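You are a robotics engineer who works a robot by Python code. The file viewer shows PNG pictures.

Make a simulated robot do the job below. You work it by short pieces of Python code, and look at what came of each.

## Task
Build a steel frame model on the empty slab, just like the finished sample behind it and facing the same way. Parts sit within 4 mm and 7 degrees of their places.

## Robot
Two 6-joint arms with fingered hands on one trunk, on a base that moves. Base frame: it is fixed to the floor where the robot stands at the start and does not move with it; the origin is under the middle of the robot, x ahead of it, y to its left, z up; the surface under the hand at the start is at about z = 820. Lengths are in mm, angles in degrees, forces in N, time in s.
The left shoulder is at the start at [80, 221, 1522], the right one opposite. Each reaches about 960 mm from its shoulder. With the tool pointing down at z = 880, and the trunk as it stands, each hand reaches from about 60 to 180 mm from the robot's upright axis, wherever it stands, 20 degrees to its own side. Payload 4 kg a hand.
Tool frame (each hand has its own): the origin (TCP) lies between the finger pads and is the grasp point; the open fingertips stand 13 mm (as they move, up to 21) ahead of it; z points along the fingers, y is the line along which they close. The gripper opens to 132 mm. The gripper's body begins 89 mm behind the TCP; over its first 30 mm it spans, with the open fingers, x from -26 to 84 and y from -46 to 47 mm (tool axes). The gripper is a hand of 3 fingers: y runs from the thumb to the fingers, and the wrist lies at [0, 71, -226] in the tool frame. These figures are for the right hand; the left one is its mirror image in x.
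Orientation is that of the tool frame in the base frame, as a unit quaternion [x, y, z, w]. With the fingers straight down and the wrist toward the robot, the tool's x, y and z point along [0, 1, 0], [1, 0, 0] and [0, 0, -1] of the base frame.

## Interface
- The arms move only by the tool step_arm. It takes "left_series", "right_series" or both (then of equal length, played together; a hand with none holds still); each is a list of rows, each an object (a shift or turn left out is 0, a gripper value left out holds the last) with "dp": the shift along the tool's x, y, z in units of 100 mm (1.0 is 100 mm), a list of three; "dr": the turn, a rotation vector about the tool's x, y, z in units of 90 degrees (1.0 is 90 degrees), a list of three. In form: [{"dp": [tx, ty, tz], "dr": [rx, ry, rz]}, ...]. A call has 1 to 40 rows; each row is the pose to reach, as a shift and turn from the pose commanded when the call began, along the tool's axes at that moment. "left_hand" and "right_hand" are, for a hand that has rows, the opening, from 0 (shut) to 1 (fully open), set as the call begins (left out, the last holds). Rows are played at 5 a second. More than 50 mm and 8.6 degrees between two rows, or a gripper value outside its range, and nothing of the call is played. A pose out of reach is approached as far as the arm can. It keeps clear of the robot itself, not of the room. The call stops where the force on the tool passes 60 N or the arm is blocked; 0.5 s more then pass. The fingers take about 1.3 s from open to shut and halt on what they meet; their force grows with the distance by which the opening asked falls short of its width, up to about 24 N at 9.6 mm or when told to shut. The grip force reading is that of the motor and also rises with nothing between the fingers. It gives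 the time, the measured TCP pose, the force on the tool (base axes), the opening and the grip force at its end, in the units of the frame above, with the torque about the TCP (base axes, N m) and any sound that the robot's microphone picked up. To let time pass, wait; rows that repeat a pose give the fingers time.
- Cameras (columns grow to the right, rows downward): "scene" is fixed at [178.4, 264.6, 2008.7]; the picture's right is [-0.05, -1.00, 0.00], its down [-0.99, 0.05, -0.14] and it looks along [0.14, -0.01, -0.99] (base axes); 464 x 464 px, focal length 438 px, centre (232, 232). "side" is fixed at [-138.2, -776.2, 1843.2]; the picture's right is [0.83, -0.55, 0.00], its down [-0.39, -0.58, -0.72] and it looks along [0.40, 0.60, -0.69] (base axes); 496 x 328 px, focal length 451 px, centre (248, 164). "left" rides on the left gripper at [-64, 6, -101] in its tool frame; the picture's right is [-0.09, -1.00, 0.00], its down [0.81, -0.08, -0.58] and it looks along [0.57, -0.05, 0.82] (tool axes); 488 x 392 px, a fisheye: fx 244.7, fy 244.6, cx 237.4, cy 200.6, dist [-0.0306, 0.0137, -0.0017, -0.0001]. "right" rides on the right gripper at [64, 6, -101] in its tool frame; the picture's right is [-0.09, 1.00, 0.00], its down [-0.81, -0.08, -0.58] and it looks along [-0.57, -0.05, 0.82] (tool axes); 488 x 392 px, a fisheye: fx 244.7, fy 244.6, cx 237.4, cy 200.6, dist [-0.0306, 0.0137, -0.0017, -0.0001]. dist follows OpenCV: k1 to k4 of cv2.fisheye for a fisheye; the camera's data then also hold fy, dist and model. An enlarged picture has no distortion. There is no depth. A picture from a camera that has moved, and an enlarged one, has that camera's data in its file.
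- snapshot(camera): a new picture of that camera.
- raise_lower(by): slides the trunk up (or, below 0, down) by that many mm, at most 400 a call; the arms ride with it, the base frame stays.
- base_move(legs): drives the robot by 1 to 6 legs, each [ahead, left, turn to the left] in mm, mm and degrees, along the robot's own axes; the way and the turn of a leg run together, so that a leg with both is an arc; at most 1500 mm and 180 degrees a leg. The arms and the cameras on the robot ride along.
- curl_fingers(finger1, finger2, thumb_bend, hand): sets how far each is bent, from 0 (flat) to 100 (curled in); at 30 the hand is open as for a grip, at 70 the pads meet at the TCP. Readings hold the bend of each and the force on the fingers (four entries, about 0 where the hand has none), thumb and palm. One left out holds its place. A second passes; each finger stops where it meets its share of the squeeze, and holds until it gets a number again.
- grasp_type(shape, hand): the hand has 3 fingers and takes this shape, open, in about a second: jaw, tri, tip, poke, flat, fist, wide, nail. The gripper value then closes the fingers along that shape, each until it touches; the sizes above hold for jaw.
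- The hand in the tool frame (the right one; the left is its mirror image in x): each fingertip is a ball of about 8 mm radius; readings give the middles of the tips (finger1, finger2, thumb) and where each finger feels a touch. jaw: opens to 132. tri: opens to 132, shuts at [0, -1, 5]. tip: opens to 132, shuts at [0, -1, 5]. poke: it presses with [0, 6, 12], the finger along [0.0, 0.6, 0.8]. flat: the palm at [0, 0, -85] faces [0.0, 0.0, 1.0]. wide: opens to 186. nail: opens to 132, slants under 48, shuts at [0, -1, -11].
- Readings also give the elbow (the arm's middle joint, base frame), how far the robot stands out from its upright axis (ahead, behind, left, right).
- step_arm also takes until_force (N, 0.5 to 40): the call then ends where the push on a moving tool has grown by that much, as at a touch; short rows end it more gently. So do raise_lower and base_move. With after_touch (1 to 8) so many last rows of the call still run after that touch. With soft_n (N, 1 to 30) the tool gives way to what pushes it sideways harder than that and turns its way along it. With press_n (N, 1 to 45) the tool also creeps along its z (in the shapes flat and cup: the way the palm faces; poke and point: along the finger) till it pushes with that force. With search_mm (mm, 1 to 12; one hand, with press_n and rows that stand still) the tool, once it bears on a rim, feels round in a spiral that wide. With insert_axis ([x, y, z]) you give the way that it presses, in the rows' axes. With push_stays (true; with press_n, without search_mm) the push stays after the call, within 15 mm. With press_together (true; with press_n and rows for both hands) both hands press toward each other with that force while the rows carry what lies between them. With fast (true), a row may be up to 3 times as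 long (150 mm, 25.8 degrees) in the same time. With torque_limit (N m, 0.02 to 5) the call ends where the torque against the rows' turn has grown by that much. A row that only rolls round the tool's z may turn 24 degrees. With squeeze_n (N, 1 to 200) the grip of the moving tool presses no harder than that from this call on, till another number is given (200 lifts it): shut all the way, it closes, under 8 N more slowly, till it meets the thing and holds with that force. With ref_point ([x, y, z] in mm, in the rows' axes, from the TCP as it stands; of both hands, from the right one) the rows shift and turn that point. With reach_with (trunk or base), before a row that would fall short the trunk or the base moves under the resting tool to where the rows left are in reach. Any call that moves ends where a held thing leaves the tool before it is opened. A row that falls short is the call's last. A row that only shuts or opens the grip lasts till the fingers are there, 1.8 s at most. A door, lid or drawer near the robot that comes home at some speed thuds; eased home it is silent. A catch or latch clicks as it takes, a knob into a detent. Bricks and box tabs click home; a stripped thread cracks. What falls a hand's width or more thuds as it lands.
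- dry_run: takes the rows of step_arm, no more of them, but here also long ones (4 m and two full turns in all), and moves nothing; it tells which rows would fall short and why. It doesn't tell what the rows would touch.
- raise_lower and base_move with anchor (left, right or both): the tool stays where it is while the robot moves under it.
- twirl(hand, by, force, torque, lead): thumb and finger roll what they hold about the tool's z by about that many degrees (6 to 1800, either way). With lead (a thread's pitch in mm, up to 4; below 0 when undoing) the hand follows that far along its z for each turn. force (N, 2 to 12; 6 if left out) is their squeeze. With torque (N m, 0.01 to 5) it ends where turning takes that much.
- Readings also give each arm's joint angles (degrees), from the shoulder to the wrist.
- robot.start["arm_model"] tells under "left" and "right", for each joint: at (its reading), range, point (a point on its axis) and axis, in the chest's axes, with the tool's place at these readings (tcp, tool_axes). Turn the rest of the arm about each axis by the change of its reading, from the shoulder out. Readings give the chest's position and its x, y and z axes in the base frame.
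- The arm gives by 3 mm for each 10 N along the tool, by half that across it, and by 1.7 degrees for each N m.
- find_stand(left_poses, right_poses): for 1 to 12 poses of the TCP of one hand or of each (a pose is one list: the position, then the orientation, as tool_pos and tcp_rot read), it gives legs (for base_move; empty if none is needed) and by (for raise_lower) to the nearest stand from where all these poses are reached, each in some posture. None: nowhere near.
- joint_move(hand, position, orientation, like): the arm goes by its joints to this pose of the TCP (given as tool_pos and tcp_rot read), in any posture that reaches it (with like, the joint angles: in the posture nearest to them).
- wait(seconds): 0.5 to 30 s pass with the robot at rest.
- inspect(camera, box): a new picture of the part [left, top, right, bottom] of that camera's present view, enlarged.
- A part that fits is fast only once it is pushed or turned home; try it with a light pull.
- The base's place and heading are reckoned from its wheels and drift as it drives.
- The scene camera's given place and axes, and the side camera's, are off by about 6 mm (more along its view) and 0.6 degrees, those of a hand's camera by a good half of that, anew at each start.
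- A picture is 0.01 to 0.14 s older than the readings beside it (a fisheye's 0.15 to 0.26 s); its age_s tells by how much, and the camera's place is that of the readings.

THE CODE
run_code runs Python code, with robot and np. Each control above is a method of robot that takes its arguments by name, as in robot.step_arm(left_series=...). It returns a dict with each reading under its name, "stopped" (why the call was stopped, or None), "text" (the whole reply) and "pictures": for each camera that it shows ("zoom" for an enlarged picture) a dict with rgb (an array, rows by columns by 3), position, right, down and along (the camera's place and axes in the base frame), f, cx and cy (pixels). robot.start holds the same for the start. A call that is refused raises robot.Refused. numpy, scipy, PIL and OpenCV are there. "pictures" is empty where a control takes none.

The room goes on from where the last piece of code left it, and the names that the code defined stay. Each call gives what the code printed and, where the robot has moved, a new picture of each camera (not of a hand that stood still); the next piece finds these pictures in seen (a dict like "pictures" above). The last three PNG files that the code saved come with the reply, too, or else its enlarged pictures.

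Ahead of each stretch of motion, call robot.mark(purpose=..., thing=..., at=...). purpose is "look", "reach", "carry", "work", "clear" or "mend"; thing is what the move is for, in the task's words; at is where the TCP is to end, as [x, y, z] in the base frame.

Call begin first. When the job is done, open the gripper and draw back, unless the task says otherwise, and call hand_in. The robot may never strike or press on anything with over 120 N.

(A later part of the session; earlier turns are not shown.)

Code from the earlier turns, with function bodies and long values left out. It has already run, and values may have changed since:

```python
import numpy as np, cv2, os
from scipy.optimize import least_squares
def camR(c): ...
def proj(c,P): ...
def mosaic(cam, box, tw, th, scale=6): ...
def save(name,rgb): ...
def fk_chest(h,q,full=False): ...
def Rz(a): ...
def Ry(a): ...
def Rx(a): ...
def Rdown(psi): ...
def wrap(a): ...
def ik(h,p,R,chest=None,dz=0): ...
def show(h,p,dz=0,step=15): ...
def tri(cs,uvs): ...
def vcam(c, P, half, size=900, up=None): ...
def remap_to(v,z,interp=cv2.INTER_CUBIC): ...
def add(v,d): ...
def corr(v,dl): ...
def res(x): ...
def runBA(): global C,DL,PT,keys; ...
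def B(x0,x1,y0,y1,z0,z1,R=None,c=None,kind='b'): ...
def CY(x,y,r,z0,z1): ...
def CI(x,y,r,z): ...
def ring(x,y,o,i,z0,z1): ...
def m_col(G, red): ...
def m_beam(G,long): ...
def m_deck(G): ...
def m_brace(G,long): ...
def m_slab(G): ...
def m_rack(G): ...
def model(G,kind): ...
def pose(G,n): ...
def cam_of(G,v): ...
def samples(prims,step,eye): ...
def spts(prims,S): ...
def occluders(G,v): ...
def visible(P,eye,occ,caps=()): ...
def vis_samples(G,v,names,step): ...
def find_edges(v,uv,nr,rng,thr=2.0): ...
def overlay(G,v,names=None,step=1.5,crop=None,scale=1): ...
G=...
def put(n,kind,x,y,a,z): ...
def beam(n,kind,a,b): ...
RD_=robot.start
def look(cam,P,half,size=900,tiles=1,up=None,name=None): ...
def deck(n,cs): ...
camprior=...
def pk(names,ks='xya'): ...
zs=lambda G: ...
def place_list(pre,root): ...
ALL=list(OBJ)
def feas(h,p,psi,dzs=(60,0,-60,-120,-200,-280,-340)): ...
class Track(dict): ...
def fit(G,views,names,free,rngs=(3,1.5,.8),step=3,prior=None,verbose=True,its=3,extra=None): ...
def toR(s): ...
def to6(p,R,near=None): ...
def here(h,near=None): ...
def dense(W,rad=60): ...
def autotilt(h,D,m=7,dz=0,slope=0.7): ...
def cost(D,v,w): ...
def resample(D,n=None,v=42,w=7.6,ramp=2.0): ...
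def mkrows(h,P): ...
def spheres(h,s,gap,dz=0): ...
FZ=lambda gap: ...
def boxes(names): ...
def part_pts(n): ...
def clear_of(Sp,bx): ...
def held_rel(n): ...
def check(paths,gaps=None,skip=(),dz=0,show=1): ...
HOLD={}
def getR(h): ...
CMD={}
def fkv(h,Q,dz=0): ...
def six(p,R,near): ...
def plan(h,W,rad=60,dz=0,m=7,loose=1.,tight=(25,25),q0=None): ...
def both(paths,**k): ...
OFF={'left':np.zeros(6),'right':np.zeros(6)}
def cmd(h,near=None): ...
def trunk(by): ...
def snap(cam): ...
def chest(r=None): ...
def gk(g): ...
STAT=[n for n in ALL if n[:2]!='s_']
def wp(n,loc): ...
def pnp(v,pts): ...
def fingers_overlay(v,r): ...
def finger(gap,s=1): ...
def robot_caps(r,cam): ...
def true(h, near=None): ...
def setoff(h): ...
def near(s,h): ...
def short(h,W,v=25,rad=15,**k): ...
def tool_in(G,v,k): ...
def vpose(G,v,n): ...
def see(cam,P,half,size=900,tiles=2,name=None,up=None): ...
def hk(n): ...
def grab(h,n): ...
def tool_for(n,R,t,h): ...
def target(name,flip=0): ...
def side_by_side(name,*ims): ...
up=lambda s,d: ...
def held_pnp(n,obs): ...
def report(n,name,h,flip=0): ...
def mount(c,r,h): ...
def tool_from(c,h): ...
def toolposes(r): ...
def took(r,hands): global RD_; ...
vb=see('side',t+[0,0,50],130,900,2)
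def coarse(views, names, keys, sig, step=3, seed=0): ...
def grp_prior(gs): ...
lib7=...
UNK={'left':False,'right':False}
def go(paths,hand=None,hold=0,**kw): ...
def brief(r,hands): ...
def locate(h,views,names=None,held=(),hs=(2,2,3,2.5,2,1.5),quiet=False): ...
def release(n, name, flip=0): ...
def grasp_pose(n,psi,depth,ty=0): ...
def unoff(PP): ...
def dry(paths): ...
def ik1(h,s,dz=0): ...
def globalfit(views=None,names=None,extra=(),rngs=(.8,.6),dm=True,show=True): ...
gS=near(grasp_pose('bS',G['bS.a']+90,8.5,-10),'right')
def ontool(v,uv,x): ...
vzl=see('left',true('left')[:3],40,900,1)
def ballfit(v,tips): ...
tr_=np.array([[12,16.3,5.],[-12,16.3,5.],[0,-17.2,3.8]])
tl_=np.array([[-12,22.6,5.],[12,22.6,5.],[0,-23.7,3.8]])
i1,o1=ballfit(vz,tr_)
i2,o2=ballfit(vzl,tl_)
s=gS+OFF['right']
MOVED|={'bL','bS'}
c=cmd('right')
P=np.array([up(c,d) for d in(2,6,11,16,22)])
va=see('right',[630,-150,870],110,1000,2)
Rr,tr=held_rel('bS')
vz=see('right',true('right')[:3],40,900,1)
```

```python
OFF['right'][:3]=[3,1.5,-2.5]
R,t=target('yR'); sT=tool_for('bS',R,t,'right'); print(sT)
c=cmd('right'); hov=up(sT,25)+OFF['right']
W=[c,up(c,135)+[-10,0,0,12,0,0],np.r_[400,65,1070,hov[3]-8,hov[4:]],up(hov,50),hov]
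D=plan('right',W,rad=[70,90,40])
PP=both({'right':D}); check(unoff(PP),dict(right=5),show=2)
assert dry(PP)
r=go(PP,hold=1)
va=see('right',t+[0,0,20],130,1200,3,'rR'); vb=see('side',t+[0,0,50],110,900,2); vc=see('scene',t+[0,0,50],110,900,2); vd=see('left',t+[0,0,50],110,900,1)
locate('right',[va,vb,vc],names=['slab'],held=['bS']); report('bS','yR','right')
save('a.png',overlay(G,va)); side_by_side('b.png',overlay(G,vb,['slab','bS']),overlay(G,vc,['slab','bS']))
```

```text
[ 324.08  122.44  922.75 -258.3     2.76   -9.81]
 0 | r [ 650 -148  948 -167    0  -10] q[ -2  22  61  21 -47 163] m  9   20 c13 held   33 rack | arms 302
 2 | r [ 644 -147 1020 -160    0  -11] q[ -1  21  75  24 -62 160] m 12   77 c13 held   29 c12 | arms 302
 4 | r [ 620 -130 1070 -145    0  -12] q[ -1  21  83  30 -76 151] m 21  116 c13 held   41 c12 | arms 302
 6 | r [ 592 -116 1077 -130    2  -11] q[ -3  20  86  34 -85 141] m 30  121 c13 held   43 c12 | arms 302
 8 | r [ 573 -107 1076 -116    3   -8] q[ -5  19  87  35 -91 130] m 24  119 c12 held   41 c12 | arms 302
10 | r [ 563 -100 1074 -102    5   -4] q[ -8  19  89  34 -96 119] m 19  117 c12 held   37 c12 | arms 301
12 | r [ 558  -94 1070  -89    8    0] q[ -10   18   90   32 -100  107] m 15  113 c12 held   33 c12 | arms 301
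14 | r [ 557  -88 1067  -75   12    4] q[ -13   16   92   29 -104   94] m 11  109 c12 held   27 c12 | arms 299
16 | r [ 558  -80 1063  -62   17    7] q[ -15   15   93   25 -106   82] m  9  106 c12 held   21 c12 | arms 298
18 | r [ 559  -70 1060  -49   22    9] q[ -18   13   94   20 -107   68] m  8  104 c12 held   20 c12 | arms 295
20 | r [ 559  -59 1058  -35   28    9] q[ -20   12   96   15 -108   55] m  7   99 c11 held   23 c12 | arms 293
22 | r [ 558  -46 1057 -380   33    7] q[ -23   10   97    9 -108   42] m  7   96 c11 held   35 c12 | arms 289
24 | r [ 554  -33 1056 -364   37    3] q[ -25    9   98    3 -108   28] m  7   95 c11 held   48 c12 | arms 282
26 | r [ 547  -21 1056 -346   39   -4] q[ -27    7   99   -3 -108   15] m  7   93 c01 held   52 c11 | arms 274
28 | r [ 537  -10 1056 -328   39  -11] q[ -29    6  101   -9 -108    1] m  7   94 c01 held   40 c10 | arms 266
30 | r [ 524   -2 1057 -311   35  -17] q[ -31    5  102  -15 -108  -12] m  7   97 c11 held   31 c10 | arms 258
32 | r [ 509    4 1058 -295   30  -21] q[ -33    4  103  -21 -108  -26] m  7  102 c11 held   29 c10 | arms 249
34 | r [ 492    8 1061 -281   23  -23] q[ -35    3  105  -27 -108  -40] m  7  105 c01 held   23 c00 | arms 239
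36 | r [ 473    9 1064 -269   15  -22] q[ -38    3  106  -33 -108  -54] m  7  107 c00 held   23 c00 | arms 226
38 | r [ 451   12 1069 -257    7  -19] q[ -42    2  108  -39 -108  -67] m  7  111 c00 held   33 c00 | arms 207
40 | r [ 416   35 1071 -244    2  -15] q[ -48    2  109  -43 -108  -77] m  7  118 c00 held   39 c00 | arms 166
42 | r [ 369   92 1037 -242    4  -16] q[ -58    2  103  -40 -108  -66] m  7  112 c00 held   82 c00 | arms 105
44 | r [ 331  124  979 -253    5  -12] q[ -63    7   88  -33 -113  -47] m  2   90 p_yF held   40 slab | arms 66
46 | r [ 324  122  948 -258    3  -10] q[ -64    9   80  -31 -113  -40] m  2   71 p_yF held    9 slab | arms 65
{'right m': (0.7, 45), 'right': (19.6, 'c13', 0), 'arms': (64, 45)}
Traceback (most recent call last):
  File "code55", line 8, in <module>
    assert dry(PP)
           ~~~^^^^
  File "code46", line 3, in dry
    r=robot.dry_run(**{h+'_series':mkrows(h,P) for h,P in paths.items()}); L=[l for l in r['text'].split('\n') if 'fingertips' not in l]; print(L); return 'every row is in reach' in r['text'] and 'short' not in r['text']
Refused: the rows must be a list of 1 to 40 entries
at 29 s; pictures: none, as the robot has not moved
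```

```python
R,t=target('yR',180); sT=tool_for('bS',R,t,'right'); print(sT)
c=cmd('right'); hov=up(sT,25)+OFF['right']
W=[c,up(c,135)+[-10,0,0,12,0,0],np.r_[400,65,1070,hov[3]-8,hov[4:]],up(hov,50),hov]
D=plan('right',W,rad=[70,90,40])
PP=both({'right':D}); check(unoff(PP),dict(right=5),show=2)
assert dry(PP)
r=go(PP,hold=1)
va=see('right',t+[0,0,20],130,1200,3,'rR'); vb=see('side',t+[0,0,50],110,900,2); vc=see('scene',t+[0,0,50],110,900,2)
locate('right',[va,vb,vc],names=['slab'],held=['bS']); report('bS','yR','right',180)
save('a.png',overlay(G,va)); side_by_side('b.png',overlay(G,vb,['slab','bS']),overlay(G,vc,['slab','bS']))
```

```text
[325.49 125.99 922.75 -78.3    2.76  -9.81]
 0 | r [ 650 -148  948 -167    0  -10] q[ -2  22  61  21 -47 163] m  9   19 c13 held   33 rack | arms 302
 2 | r [ 644 -148 1019 -160    0  -10] q[ -1  21  75  22 -61 161] m 11   75 c13 held   29 c12 | arms 302
 4 | r [ 609 -121 1071 -147    1  -10] q[ -3  19  87  27 -75 154] m 18  116 c13 held   38 c12 | arms 302
 6 | r [ 558  -77 1073 -132    1  -10] q[ -8  15  93  30 -82 147] m 25  115 c12 held   38 c12 | arms 302
 8 | r [ 507  -32 1073 -118    2  -10] q[-15  11  98  33 -87 141] m 28  117 c01 held   38 c01 | arms 300
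10 | r [ 455   13 1073 -103    2  -10] q[-22   9 101  35 -92 136] m 23  116 c00 held   38 c00 | arms 290
12 | r [ 399   62 1062  -89    3  -10] q[-32   7 101  36 -94 132] m 21  109 c00 held   32 c00 | arms 254
14 | r [ 347  107 1020  -81    3  -10] q[-41   6  96  36 -88 129] m 27  114 c00 held   82 slab | arms 191
16 | r [325 126 958 -78   3 -10] q[-45   6  86  36 -79 124] m 36   83 p_yF held   19 slab | arms 183
17 | r [325 126 948 -78   3 -10] q[-45   6  84  36 -77 123] m 38   78 p_yF held    9 slab | arms 187
{'right m': (8.7, 0), 'right': (19.4, 'c13', 0), 'arms': (177, 15)}
['every row is in reach']
t33.0 right [324.6  127.34 948.21 -78.68   2.33  -9.95] F [0.7, 0.4, 0.0] M [0.0, -0.02, 0.02] gap 4.5 ff [6.1, 6.0, 0.1, 0.0, 11.9, 0.1] tips [[11.8, 11.2, 4.9], [-11.1, 11.1, 5.2], [-0.3, -8.4, 4.1]] q [-45.0, 5.3, 0.0, 84.7, 36.8, -76.7, 122.9] chest [1.7, 0.9, 1580.0]
fit n 857 median |e| mm 0.085
fit n 460 median |e| mm 0.105
held bS [14.7  -3.08 89.27  2.44 -0.39 -0.05] sd [0.13 0.03 0.25 0.04 0.18 0.04]
right true [324.58 126.05 948.9  -78.63   2.28  -9.94] corr [-0.04 -1.31  0.71  0.06 -0.    0.05] read-true [-1.08  0.55 -0.9 ] cmd-true [ 3.91  1.44 -3.65  0.24  0.06  0.19]
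part vs place: shift [ 0.75 -1.33 26.69] turn [-0.31 -0.26 -1.32]
at 33 s; pictures: scene, right, side, a.png, b.png
```

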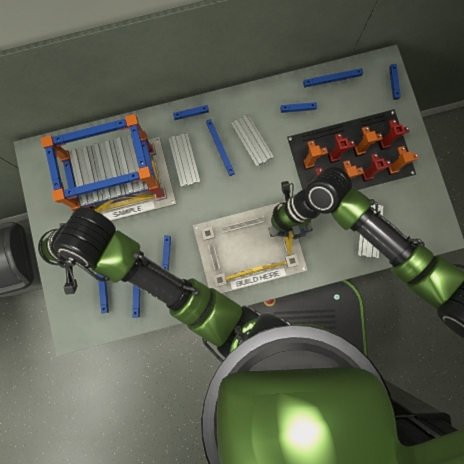

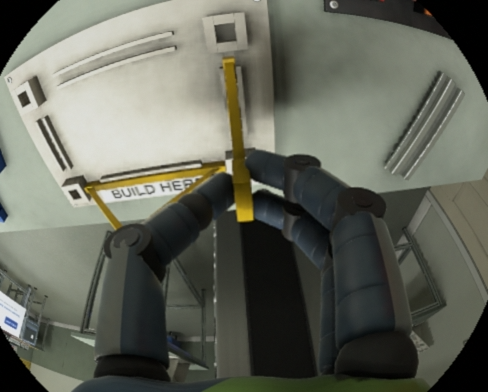

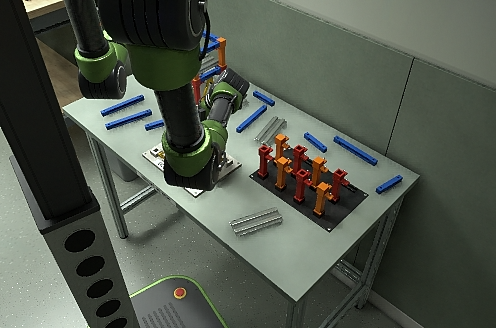

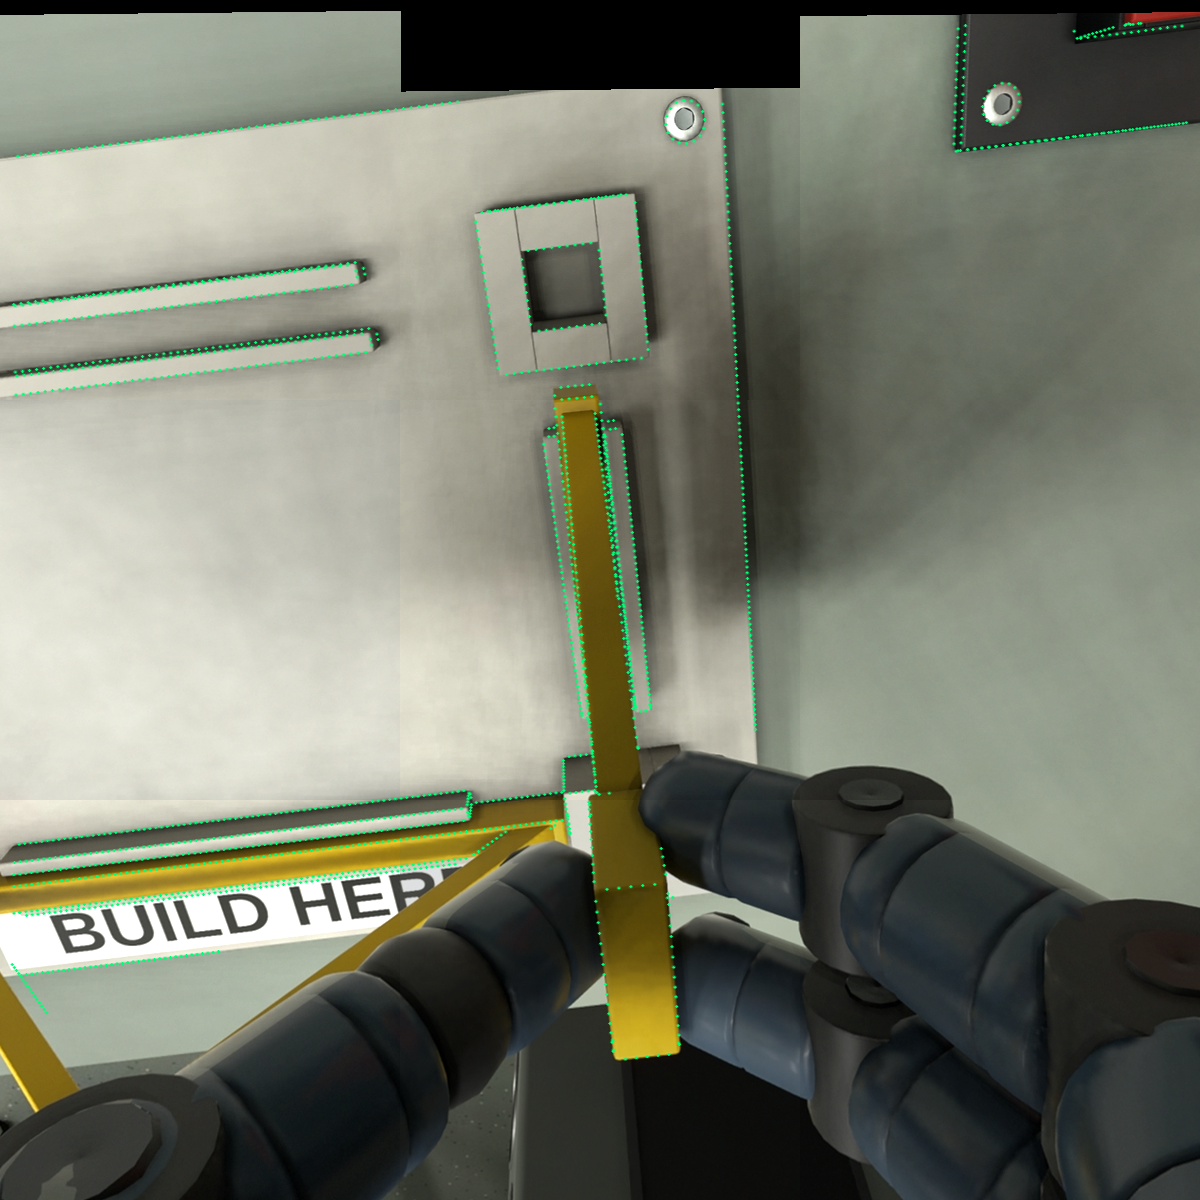

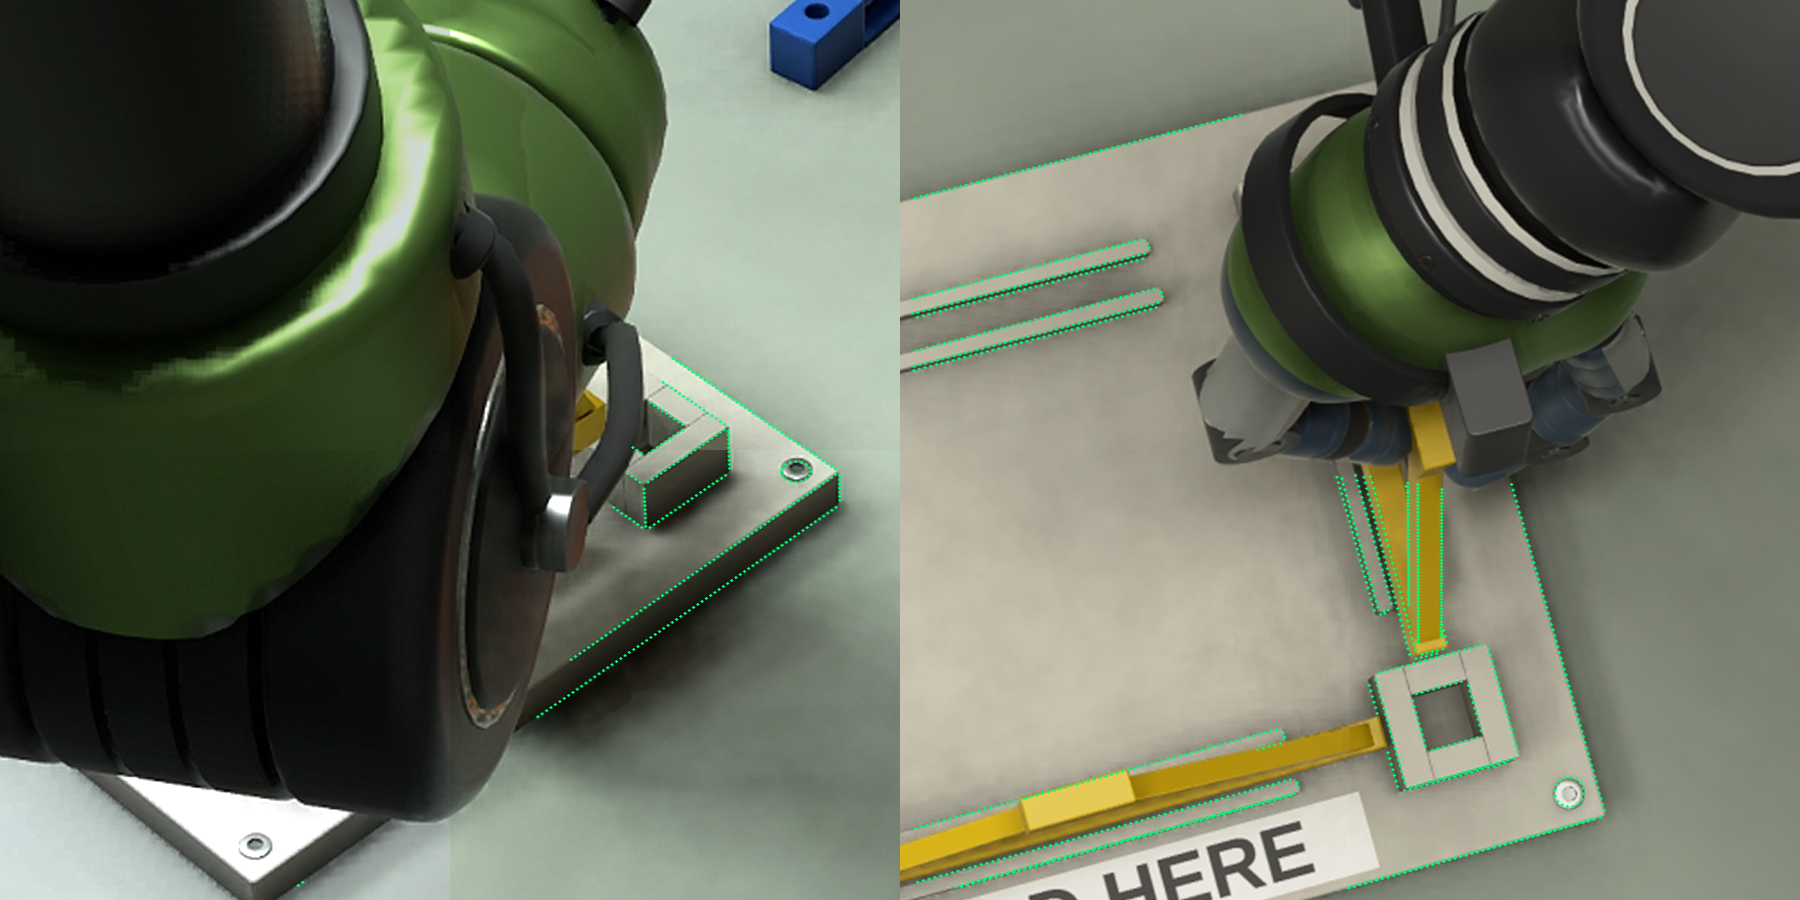

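```python
def insert(h,n,name,flip,hts,force=3,**kw):
    sT=tool_for(n,*target(name,flip),h) if isinstance(name,str) else tool_for(n,*name,h)
    P=np.array([up(sT,d)+OFF[h] for d in hts]); return go({h:P},until_force=force,**kw)
r=insert('right','bS','yR',180,(22,19,17,14,11,8,4,1,-2.5))
va=see('right',t+[0,0,20],130,1200,2); vc=see('scene',t+[0,0,50],110,900,2)
locate('right',[va,vc],names=['slab'],held=['bS']); report('bS','yR','right',180)
side_by_side('a.png',overlay(G,va)[:,200:1000],overlay(G,vc,['slab','bS']))
```

```text
t35.5 right [327.57 124.51 922.68 -77.07   2.61  -9.58] F [-1.2, -0.5, -0.7] M [-0.01, 0.01, -0.02] gap 5.2 ff [6.3, 6.4, 0.0, 0.1, 12.7, 0.1] tips [[11.7, 9.7, 4.8], [-12.1, 9.9, 5.8], [-0.3, -8.4, 4.1]] q [-44.9, 6.1, 0.0, 79.6, 37.4, -74.1, 118.7] chest [2.0, 1.1, 1580.0]
  >> stopped in row 9 (right hand): the force on the tool changed by as much as was asked; the commanded pose now lies on the row's line, as far along as the tool got []
fit n 809 median |e| mm 0.108
fit n 499 median |e| mm 0.088
held bS [13.2  -3.42 89.88  2.61 -1.12  0.16] sd [0.14 0.03 0.28 0.04 0.18 0.04]
right true [326.41 124.88 922.54 -77.03   2.62  -9.5 ] corr [-1.3   0.42 -0.02  0.01 -0.09  0.05] read-true [-0.21  0.22 -0.34] cmd-true [ 3.91  1.44 -3.65 -0.05  0.02  0.01]
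part vs place: shift [ 0.07  0.46 -0.04] turn [-0.09 -0.54  0.06]
at 36 s; pictures: scene, right, side, a.png
```

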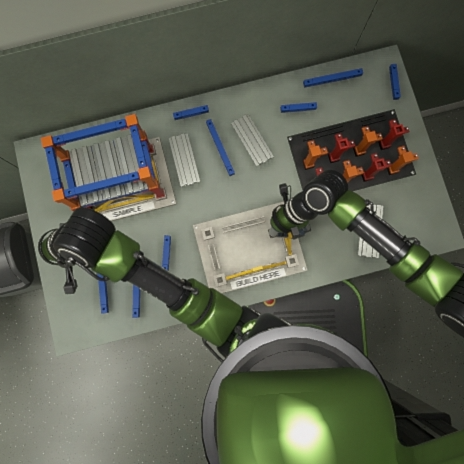

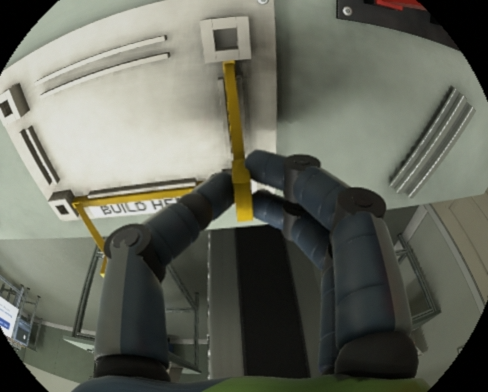

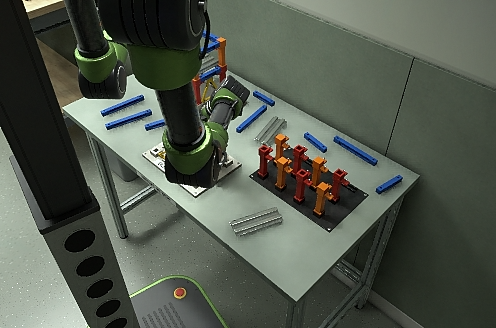

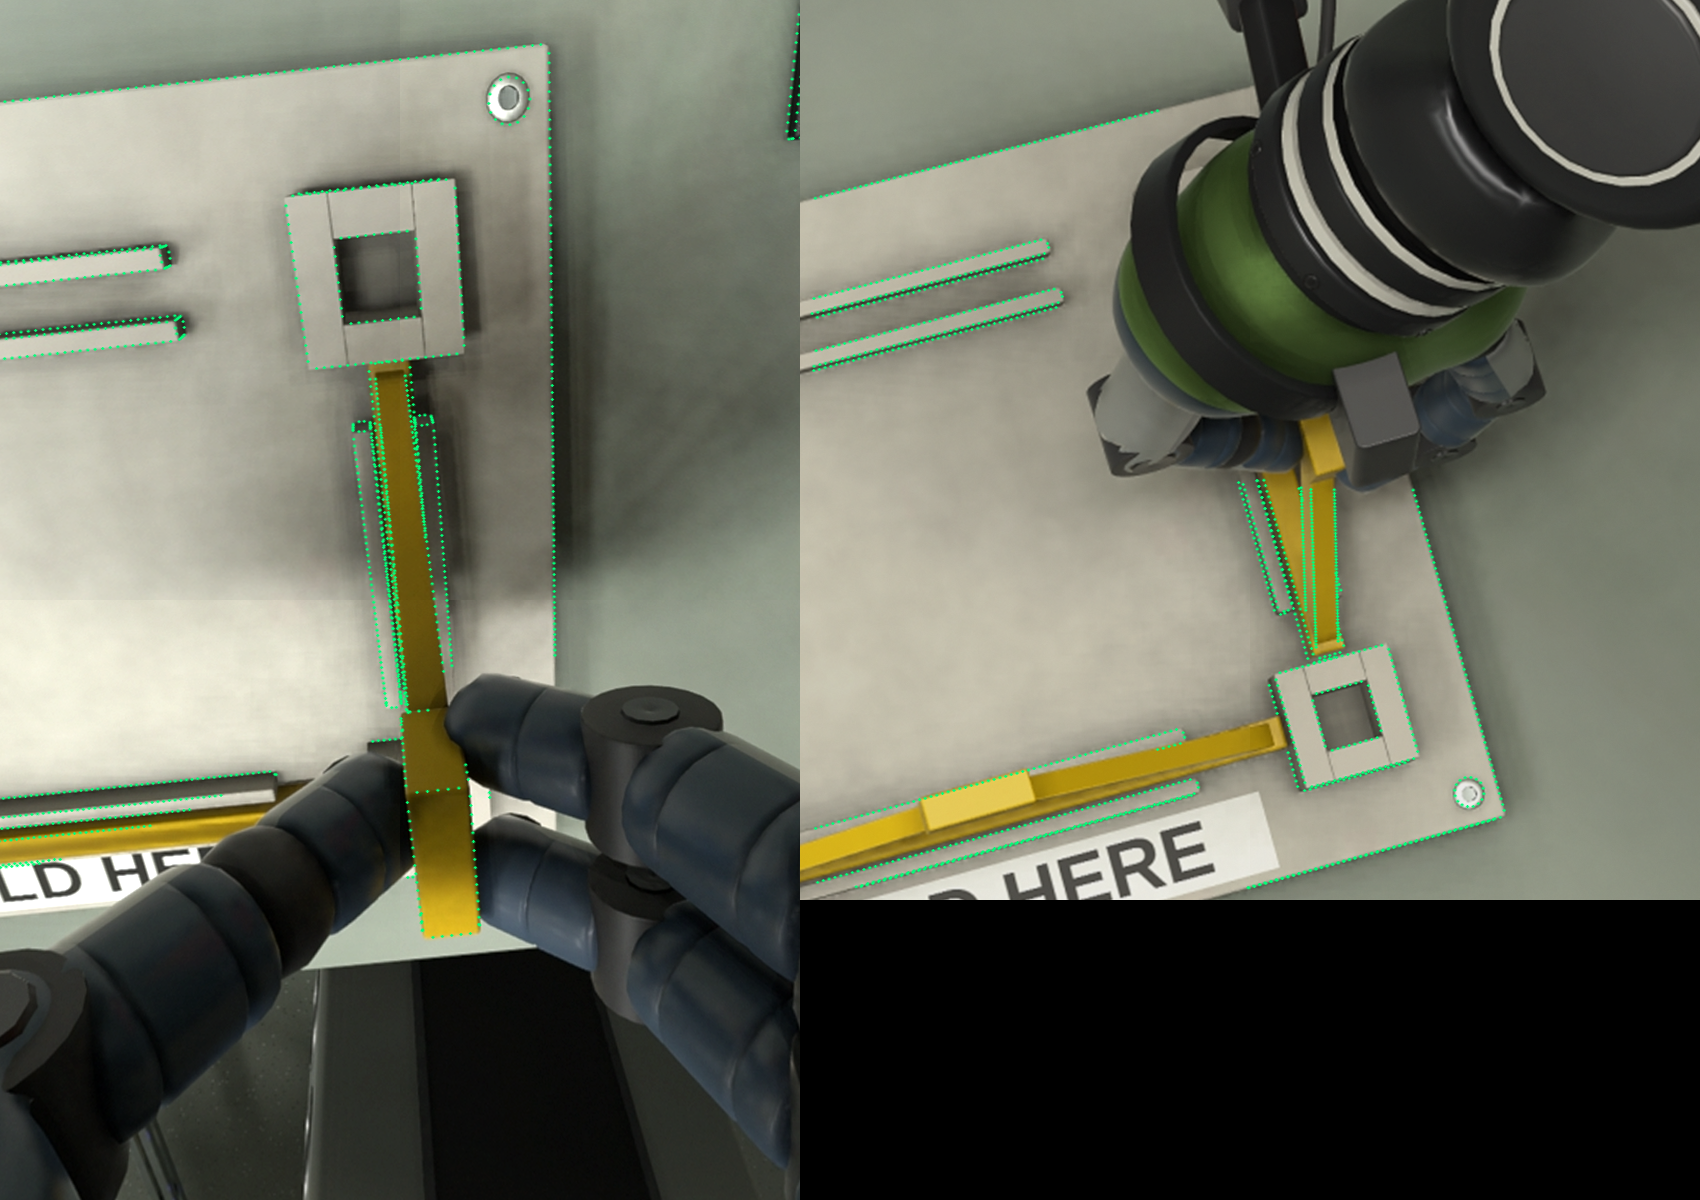

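```python
release('bS','yR')
def statics(): return [n for n in ALL if n[:2] not in('s_',) and n not in HOLD and n not in MOVED and n[:2]!='p_']
def lead(PP,n=1): return {h:np.r_[[cmd(h,P[0][3])]*n,P] for h,P in PP.items()}
def refit_target(views,n,sg=(1,1,1)):
    ks=pk([n]); b=np.array([G[k] for k in ks]); fit(G,views,[n],ks,rngs=(1.2,.6),step=1.5,prior={k:(G[k],s) for k,s in zip(ks,sg)},verbose=False); print(n,'moved in my model by',np.array([G[k] for k in ks])-b)
gS=near(grasp_pose('c13',G['c13.a']-90,7.5),'right'); c=cmd('right'); hov=up(gS,35)+OFF['right']
D=plan('right',[c,up(c,85),up(hov,35),hov],rad=[50,35])
PP=lead(both({'right':D})); check(unoff(PP),dict(right=35),show=2)
assert dry(PP)
robot.mark(purpose='reach',thing='red column',at=list(gS[:3]))
r=go(PP,hand=dict(right=35/132),hold=1)
va=see('right',pose(G,'c13')[1]+[0,0,60],100,1000,2); locate('right',[va],names=statics()); refit_target([va],'c13')
vc=see('scene',[303,221,860],170,900,2)
side_by_side('a.png',overlay(G,va),overlay(G,vc,['slab','p_yF','p_yR']))
```

```text
0 | r [326 125 923 -77   3  -9] q[-45   6  79  37 -74 119] m 41   13 p_yR | arms 193
 2 | r [327 125 962 -77   3  -9] q[-45   6  87  36 -80 123] m 35   27 p_yR | arms 182
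 4 | r [ 361   85 1008  -77    2   -8] q[-38   5  96  37 -89 121] m 26   69 p_yR | arms 212
 6 | r [ 412   24 1009  -77    2   -6] q[-27   5  95  39 -94 112] m 21   56 c00 | arms 276
 8 | r [ 464  -36 1009  -77    1   -4] q[-17   8  92  40 -99 102] m 16   53 c01 | arms 301
10 | r [ 515  -97 1010  -78    1   -2] q[  -7   13   86   40 -102   93] m 13   54 c02 | arms 302
12 | r [ 566 -157 1008  -78    0    0] q[   1   19   76   40 -103   84] m 12   51 c13 | arms 302
14 | r [ 578 -170  975  -78    0    0] q[  2  21  67  39 -98  78] m 17   22 c13 | arms 302
{'right m': (12.2, 12), 'right': (13.2, 'p_yR', 0), 'arms': (182, 2)}
['every row is in reach']
t40.0 right [ 574.61 -170.49  974.24  -77.75    0.19   -0.14] F [0.2, 1.1, 0.0] M [0.06, 0.03, -0.02] gap 35.9 ff [0.0, 0.0, 0.0, 0.0, 0.1, 0.1] tips [[11.4, 26.5, 3.9], [-11.7, 25.0, 5.5], [-0.1, -27.2, 3.7]] q [2.2, 20.4, 0.0, 68.8, 39.0, -98.5, 78.3] chest [3.4, 0.8, 1581.0]
fit n 1273 median |e| mm 0.116
right true [ 574.18 -169.87  975.51  -77.69   -0.01   -0.21] corr [-0.25  0.37  1.18  0.18  0.11  0.06] read-true [-0.18 -0.63 -2.41] cmd-true [ 7.42  0.92 -3.7  -0.11  0.03  0.22]
c13 moved in my model by [-0.05  0.01  0.  ]
at 40 s; pictures: scene, right, side, a.png
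```

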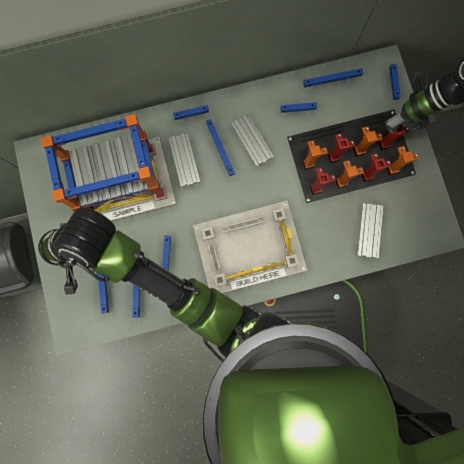

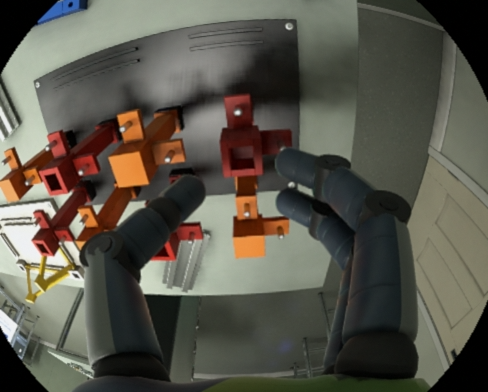

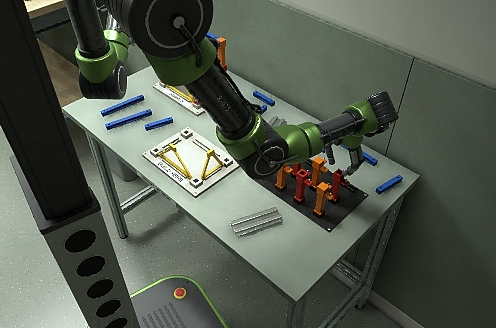

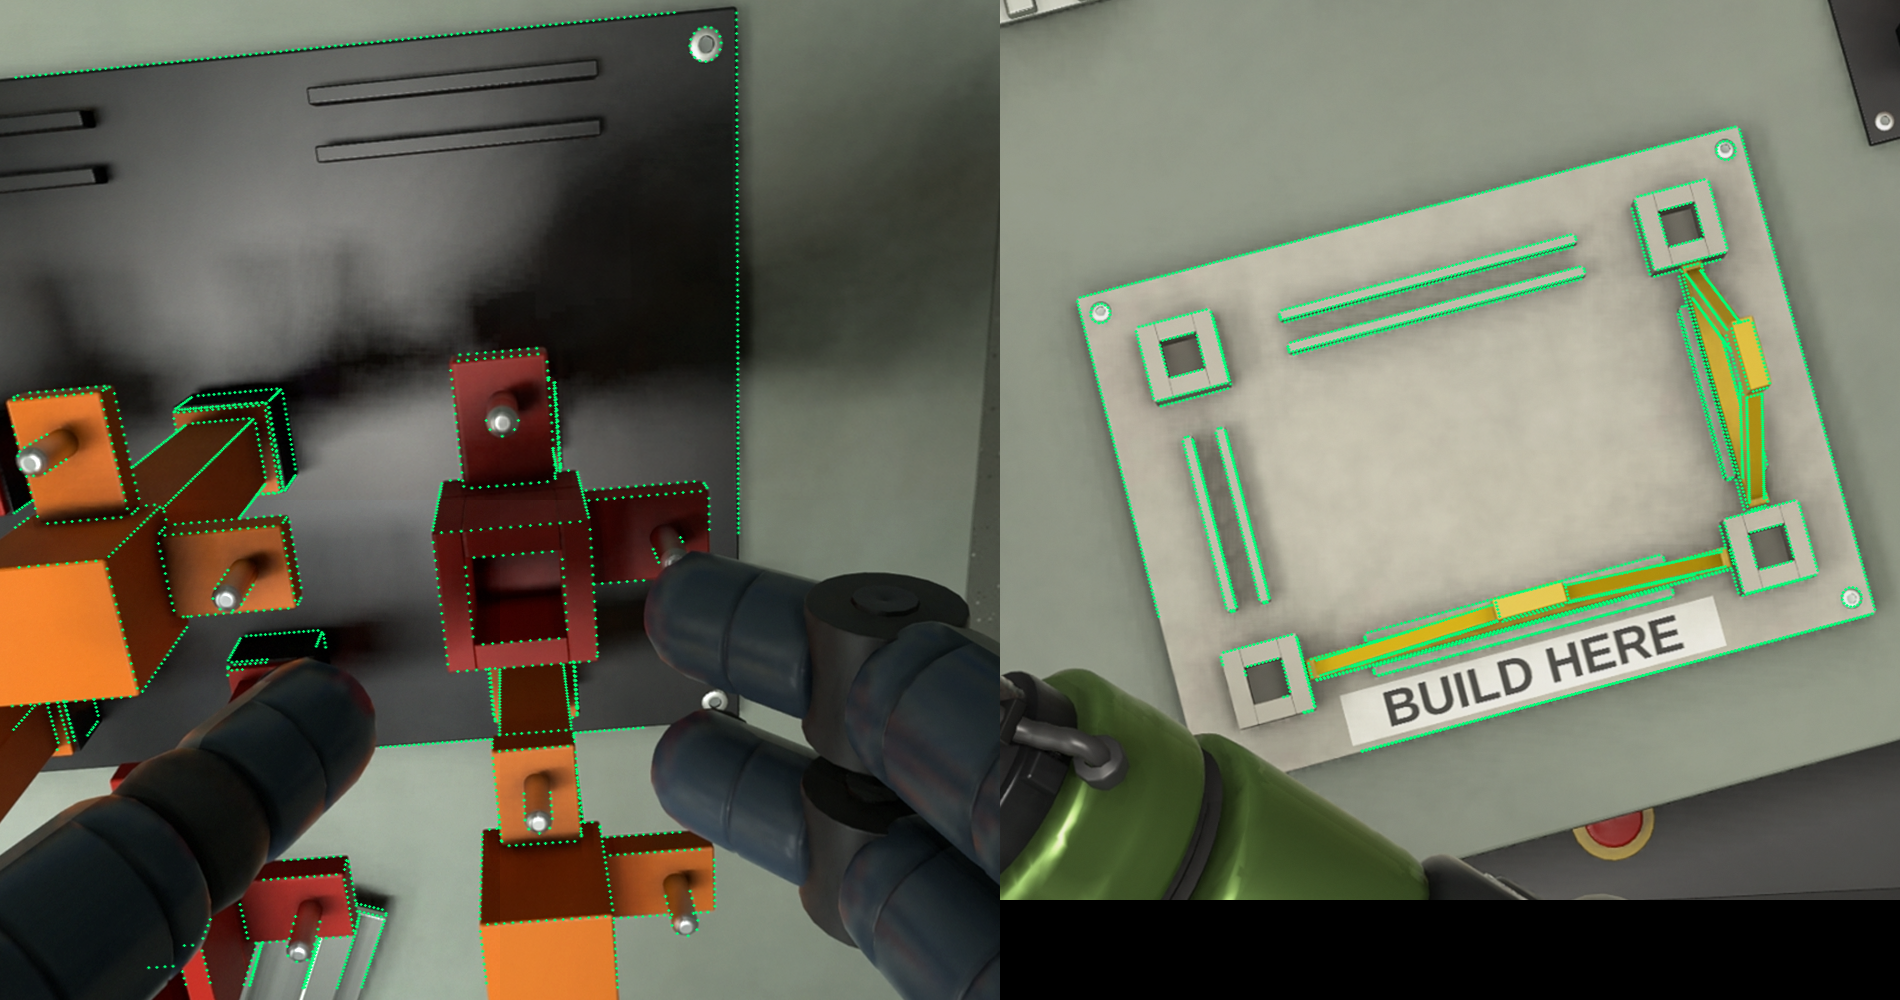

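```python
_go=go
def go(paths,hand=None,hold=0,**kw):
    a={}
    for h,P in paths.items(): a[h+'_series']=mkrows(h,list(P)+[P[-1]]*hold)
    for h,x in (hand or {}).items(): a[h+'_hand']=float(x)
    start={h:cmd(h,P[0][3]) for h,P in paths.items()}
    r=robot.step_arm(**a,**kw); took(r,paths)
    for h,P in paths.items():
        CMD[h]=(P[-1][:3].copy(),toR(P[-1])); UNK[h]=False
        if r['stopped'] or kw.get('press_n') or kw.get('soft_n'):
            UNK[h]=('free',) if (kw.get('search_mm') or kw.get('soft_n')) else ('line',np.r_[[start[h]],P]) if not kw.get('press_n') else ('z',)
            fixcmd(h,(here(h)[:3]+RD_[h+'_tool_pos'])/2)
    brief(r,paths); return r
def fixcmd(h,p):
    u=UNK[h]; p=p+OFF[h][:3]
    if u[0]=='free': CMD[h]=(p,CMD[h][1])
    elif u[0]=='z': CMD[h]=(np.r_[CMD[h][0][:2],p[2]],CMD[h][1])
    else:
        L=u[1]; D=np.concatenate([a+(b-a)*np.linspace(0,1,40)[:,None] for a,b in zip(L[:-1],L[1:])]); s=D[np.linalg.norm(D[:,:3]-p,axis=1).argmin()]; CMD[h]=(s[:3],toR(s))
exec(lib7[lib7.index('def locate'):lib7.index('PLACED')].replace("CMD[h]=(s[:3]+OFF[h][:3],CMD[h][1]); UNK[h]=False","fixcmd(h,s[:3]); UNK[h]=False"))
def descend(h,gS,n,gap=None,mid=14,v=12):
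    P=short(h,[up(gS,mid),gS],v=v,rad=8,ramp=1.5); check({h:P-OFF[h]},{h:gap or RD_[h+'_finger_gap']},skip=[n],show=0)
    return go({h:P},hand={h:gap/132} if gap else None)
def intool(h,gS): s=true(h,gS[3]); print('tool off by (tool axes)',toR(gS).T@(s[:3]-gS[:3]),(s-gS)[3:]); return toR(gS).T@(s[:3]-gS[:3])
gS=near(grasp_pose('c13',G['c13.a']-90,7.5),'right')
r=descend('right',gS,'c13')
va=see('right',pose(G,'c13')[1]+[0,0,70],85,1000,2); locate('right',[va],names=statics()); intool('right',gS)
save('a.png',overlay(G,va))
```

```text
{'right m': (16.7, 0), 'right': (7.5, 'c12', 4), 'arms': (302, 0)}
t41.4 right [ 578.64 -171.05  940.98  -77.75    0.16   -0.18] F [-0.4, 0.3, 0.0] M [-0.04, 0.0, 0.01] gap 35.9 ff [0.1, 0.1, 0.0, 0.0, 0.1, 0.0] tips [[11.4, 26.5, 3.9], [-11.7, 25.0, 5.5], [-0.1, -27.2, 3.7]] q [2.1, 22.4, 0.0, 60.2, 38.5, -93.4, 74.2] chest [3.6, 0.7, 1581.0]
fit n 1074 median |e| mm 0.127
right true [ 579.02 -170.19  942.63  -77.76    0.16   -0.1 ] corr [ 0.25  0.83  1.73  0.01 -0.07 -0.01] read-true [-0.32 -0.51 -1.53] cmd-true [ 6.04  0.73 -5.86 -0.1  -0.13  0.32]
tool off by (tool axes) [ 1.39  0.11 -2.16] [-0.01  0.16 -0.1 ]
at 41 s; pictures: scene, right, side, a.png
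```

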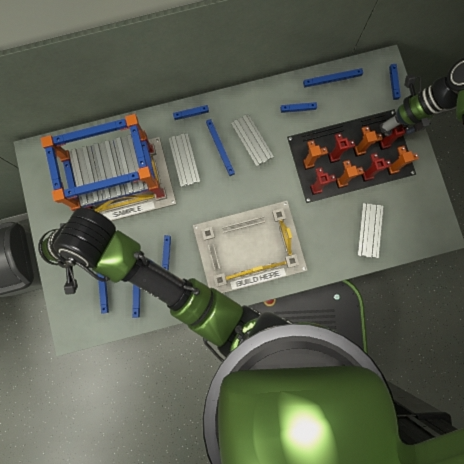

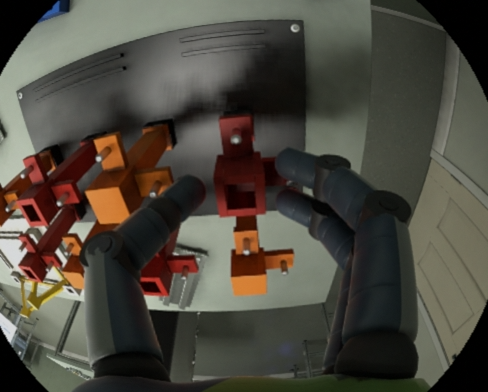

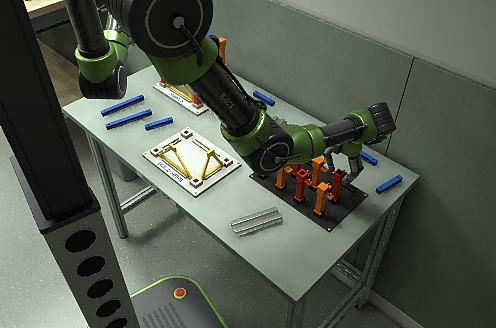

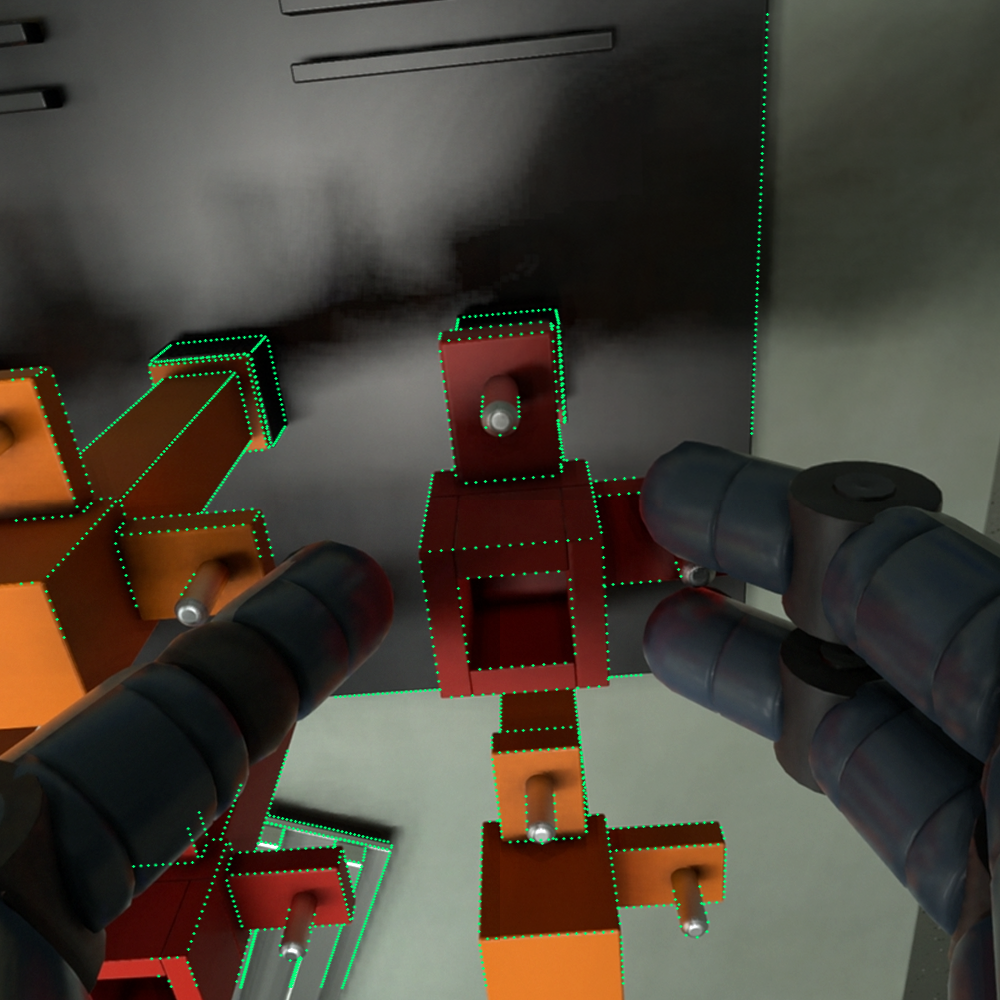

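```python
def close(h,gS,f=1.,sq=12,hold=3):
    c=cmd(h,gS[3]); s=c.copy(); s[:3]+=f*(gS+OFF[h]-c)[:3]
    return go({h:np.array([s])},hand={h:0},hold=hold,squeeze_n=sq)
r=close('right',gS,f=.7,sq=14)
MOVED.add('c13')
va=see('right',pose(G,'c13')[1]+[0,0,70],85,1000,2); locate('right',[va],names=statics()); intool('right',gS)
grab('right','c13'); va['held']=dict(HOLD); locate('right',[va],names=statics(),held=['c13'],hs=(1,1,1,1,1,1.5))
save('a.png',overlay(G,va))
```

```text
t42.9 right [ 578.57 -171.14  939.    -77.8     0.25   -0.12] F [-0.8, 0.1, 0.4] M [-0.03, -0.04, -0.01] gap 21.7 ff [5.9, 5.7, 0.0, 0.0, 11.3, 0.0] tips [[11.5, 19.4, 5.4], [-11.2, 19.6, 4.2], [-0.2, -16.9, 3.4]] q [2.2, 22.5, 0.0, 59.8, 38.4, -93.1, 73.9] chest [3.8, 0.6, 1581.0]
fit n 840 median |e| mm 0.149
right true [ 579.39 -171.1   938.71  -77.78    0.21    0.  ] corr [ 0.63 -0.05 -0.16  0.07 -0.11  0.02] read-true [-0.09 -0.   -0.01] cmd-true [ 4.7   1.5  -3.47 -0.08 -0.17  0.21]
tool off by (tool axes) [1.57 1.07 1.75] [-0.03  0.21  0.  ]
in hand [-1.57 -1.43 99.08]
fit n 849 median |e| mm 0.156
fit n 231 median |e| mm 0.077
held c13 [-0.92 -0.34 98.56  0.61  0.38 -0.11] sd [0.12 0.09 0.19 0.06 0.08 0.13]
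right true [ 579.38 -171.1   938.71  -77.78    0.21    0.  ] corr [ 0.61 -0.06 -0.17  0.07 -0.11  0.02] read-true [-0.08  0.   -0.01] cmd-true [ 4.71  1.51 -3.46 -0.08 -0.18  0.21]
at 43 s; pictures: scene, right, side, a.png
```

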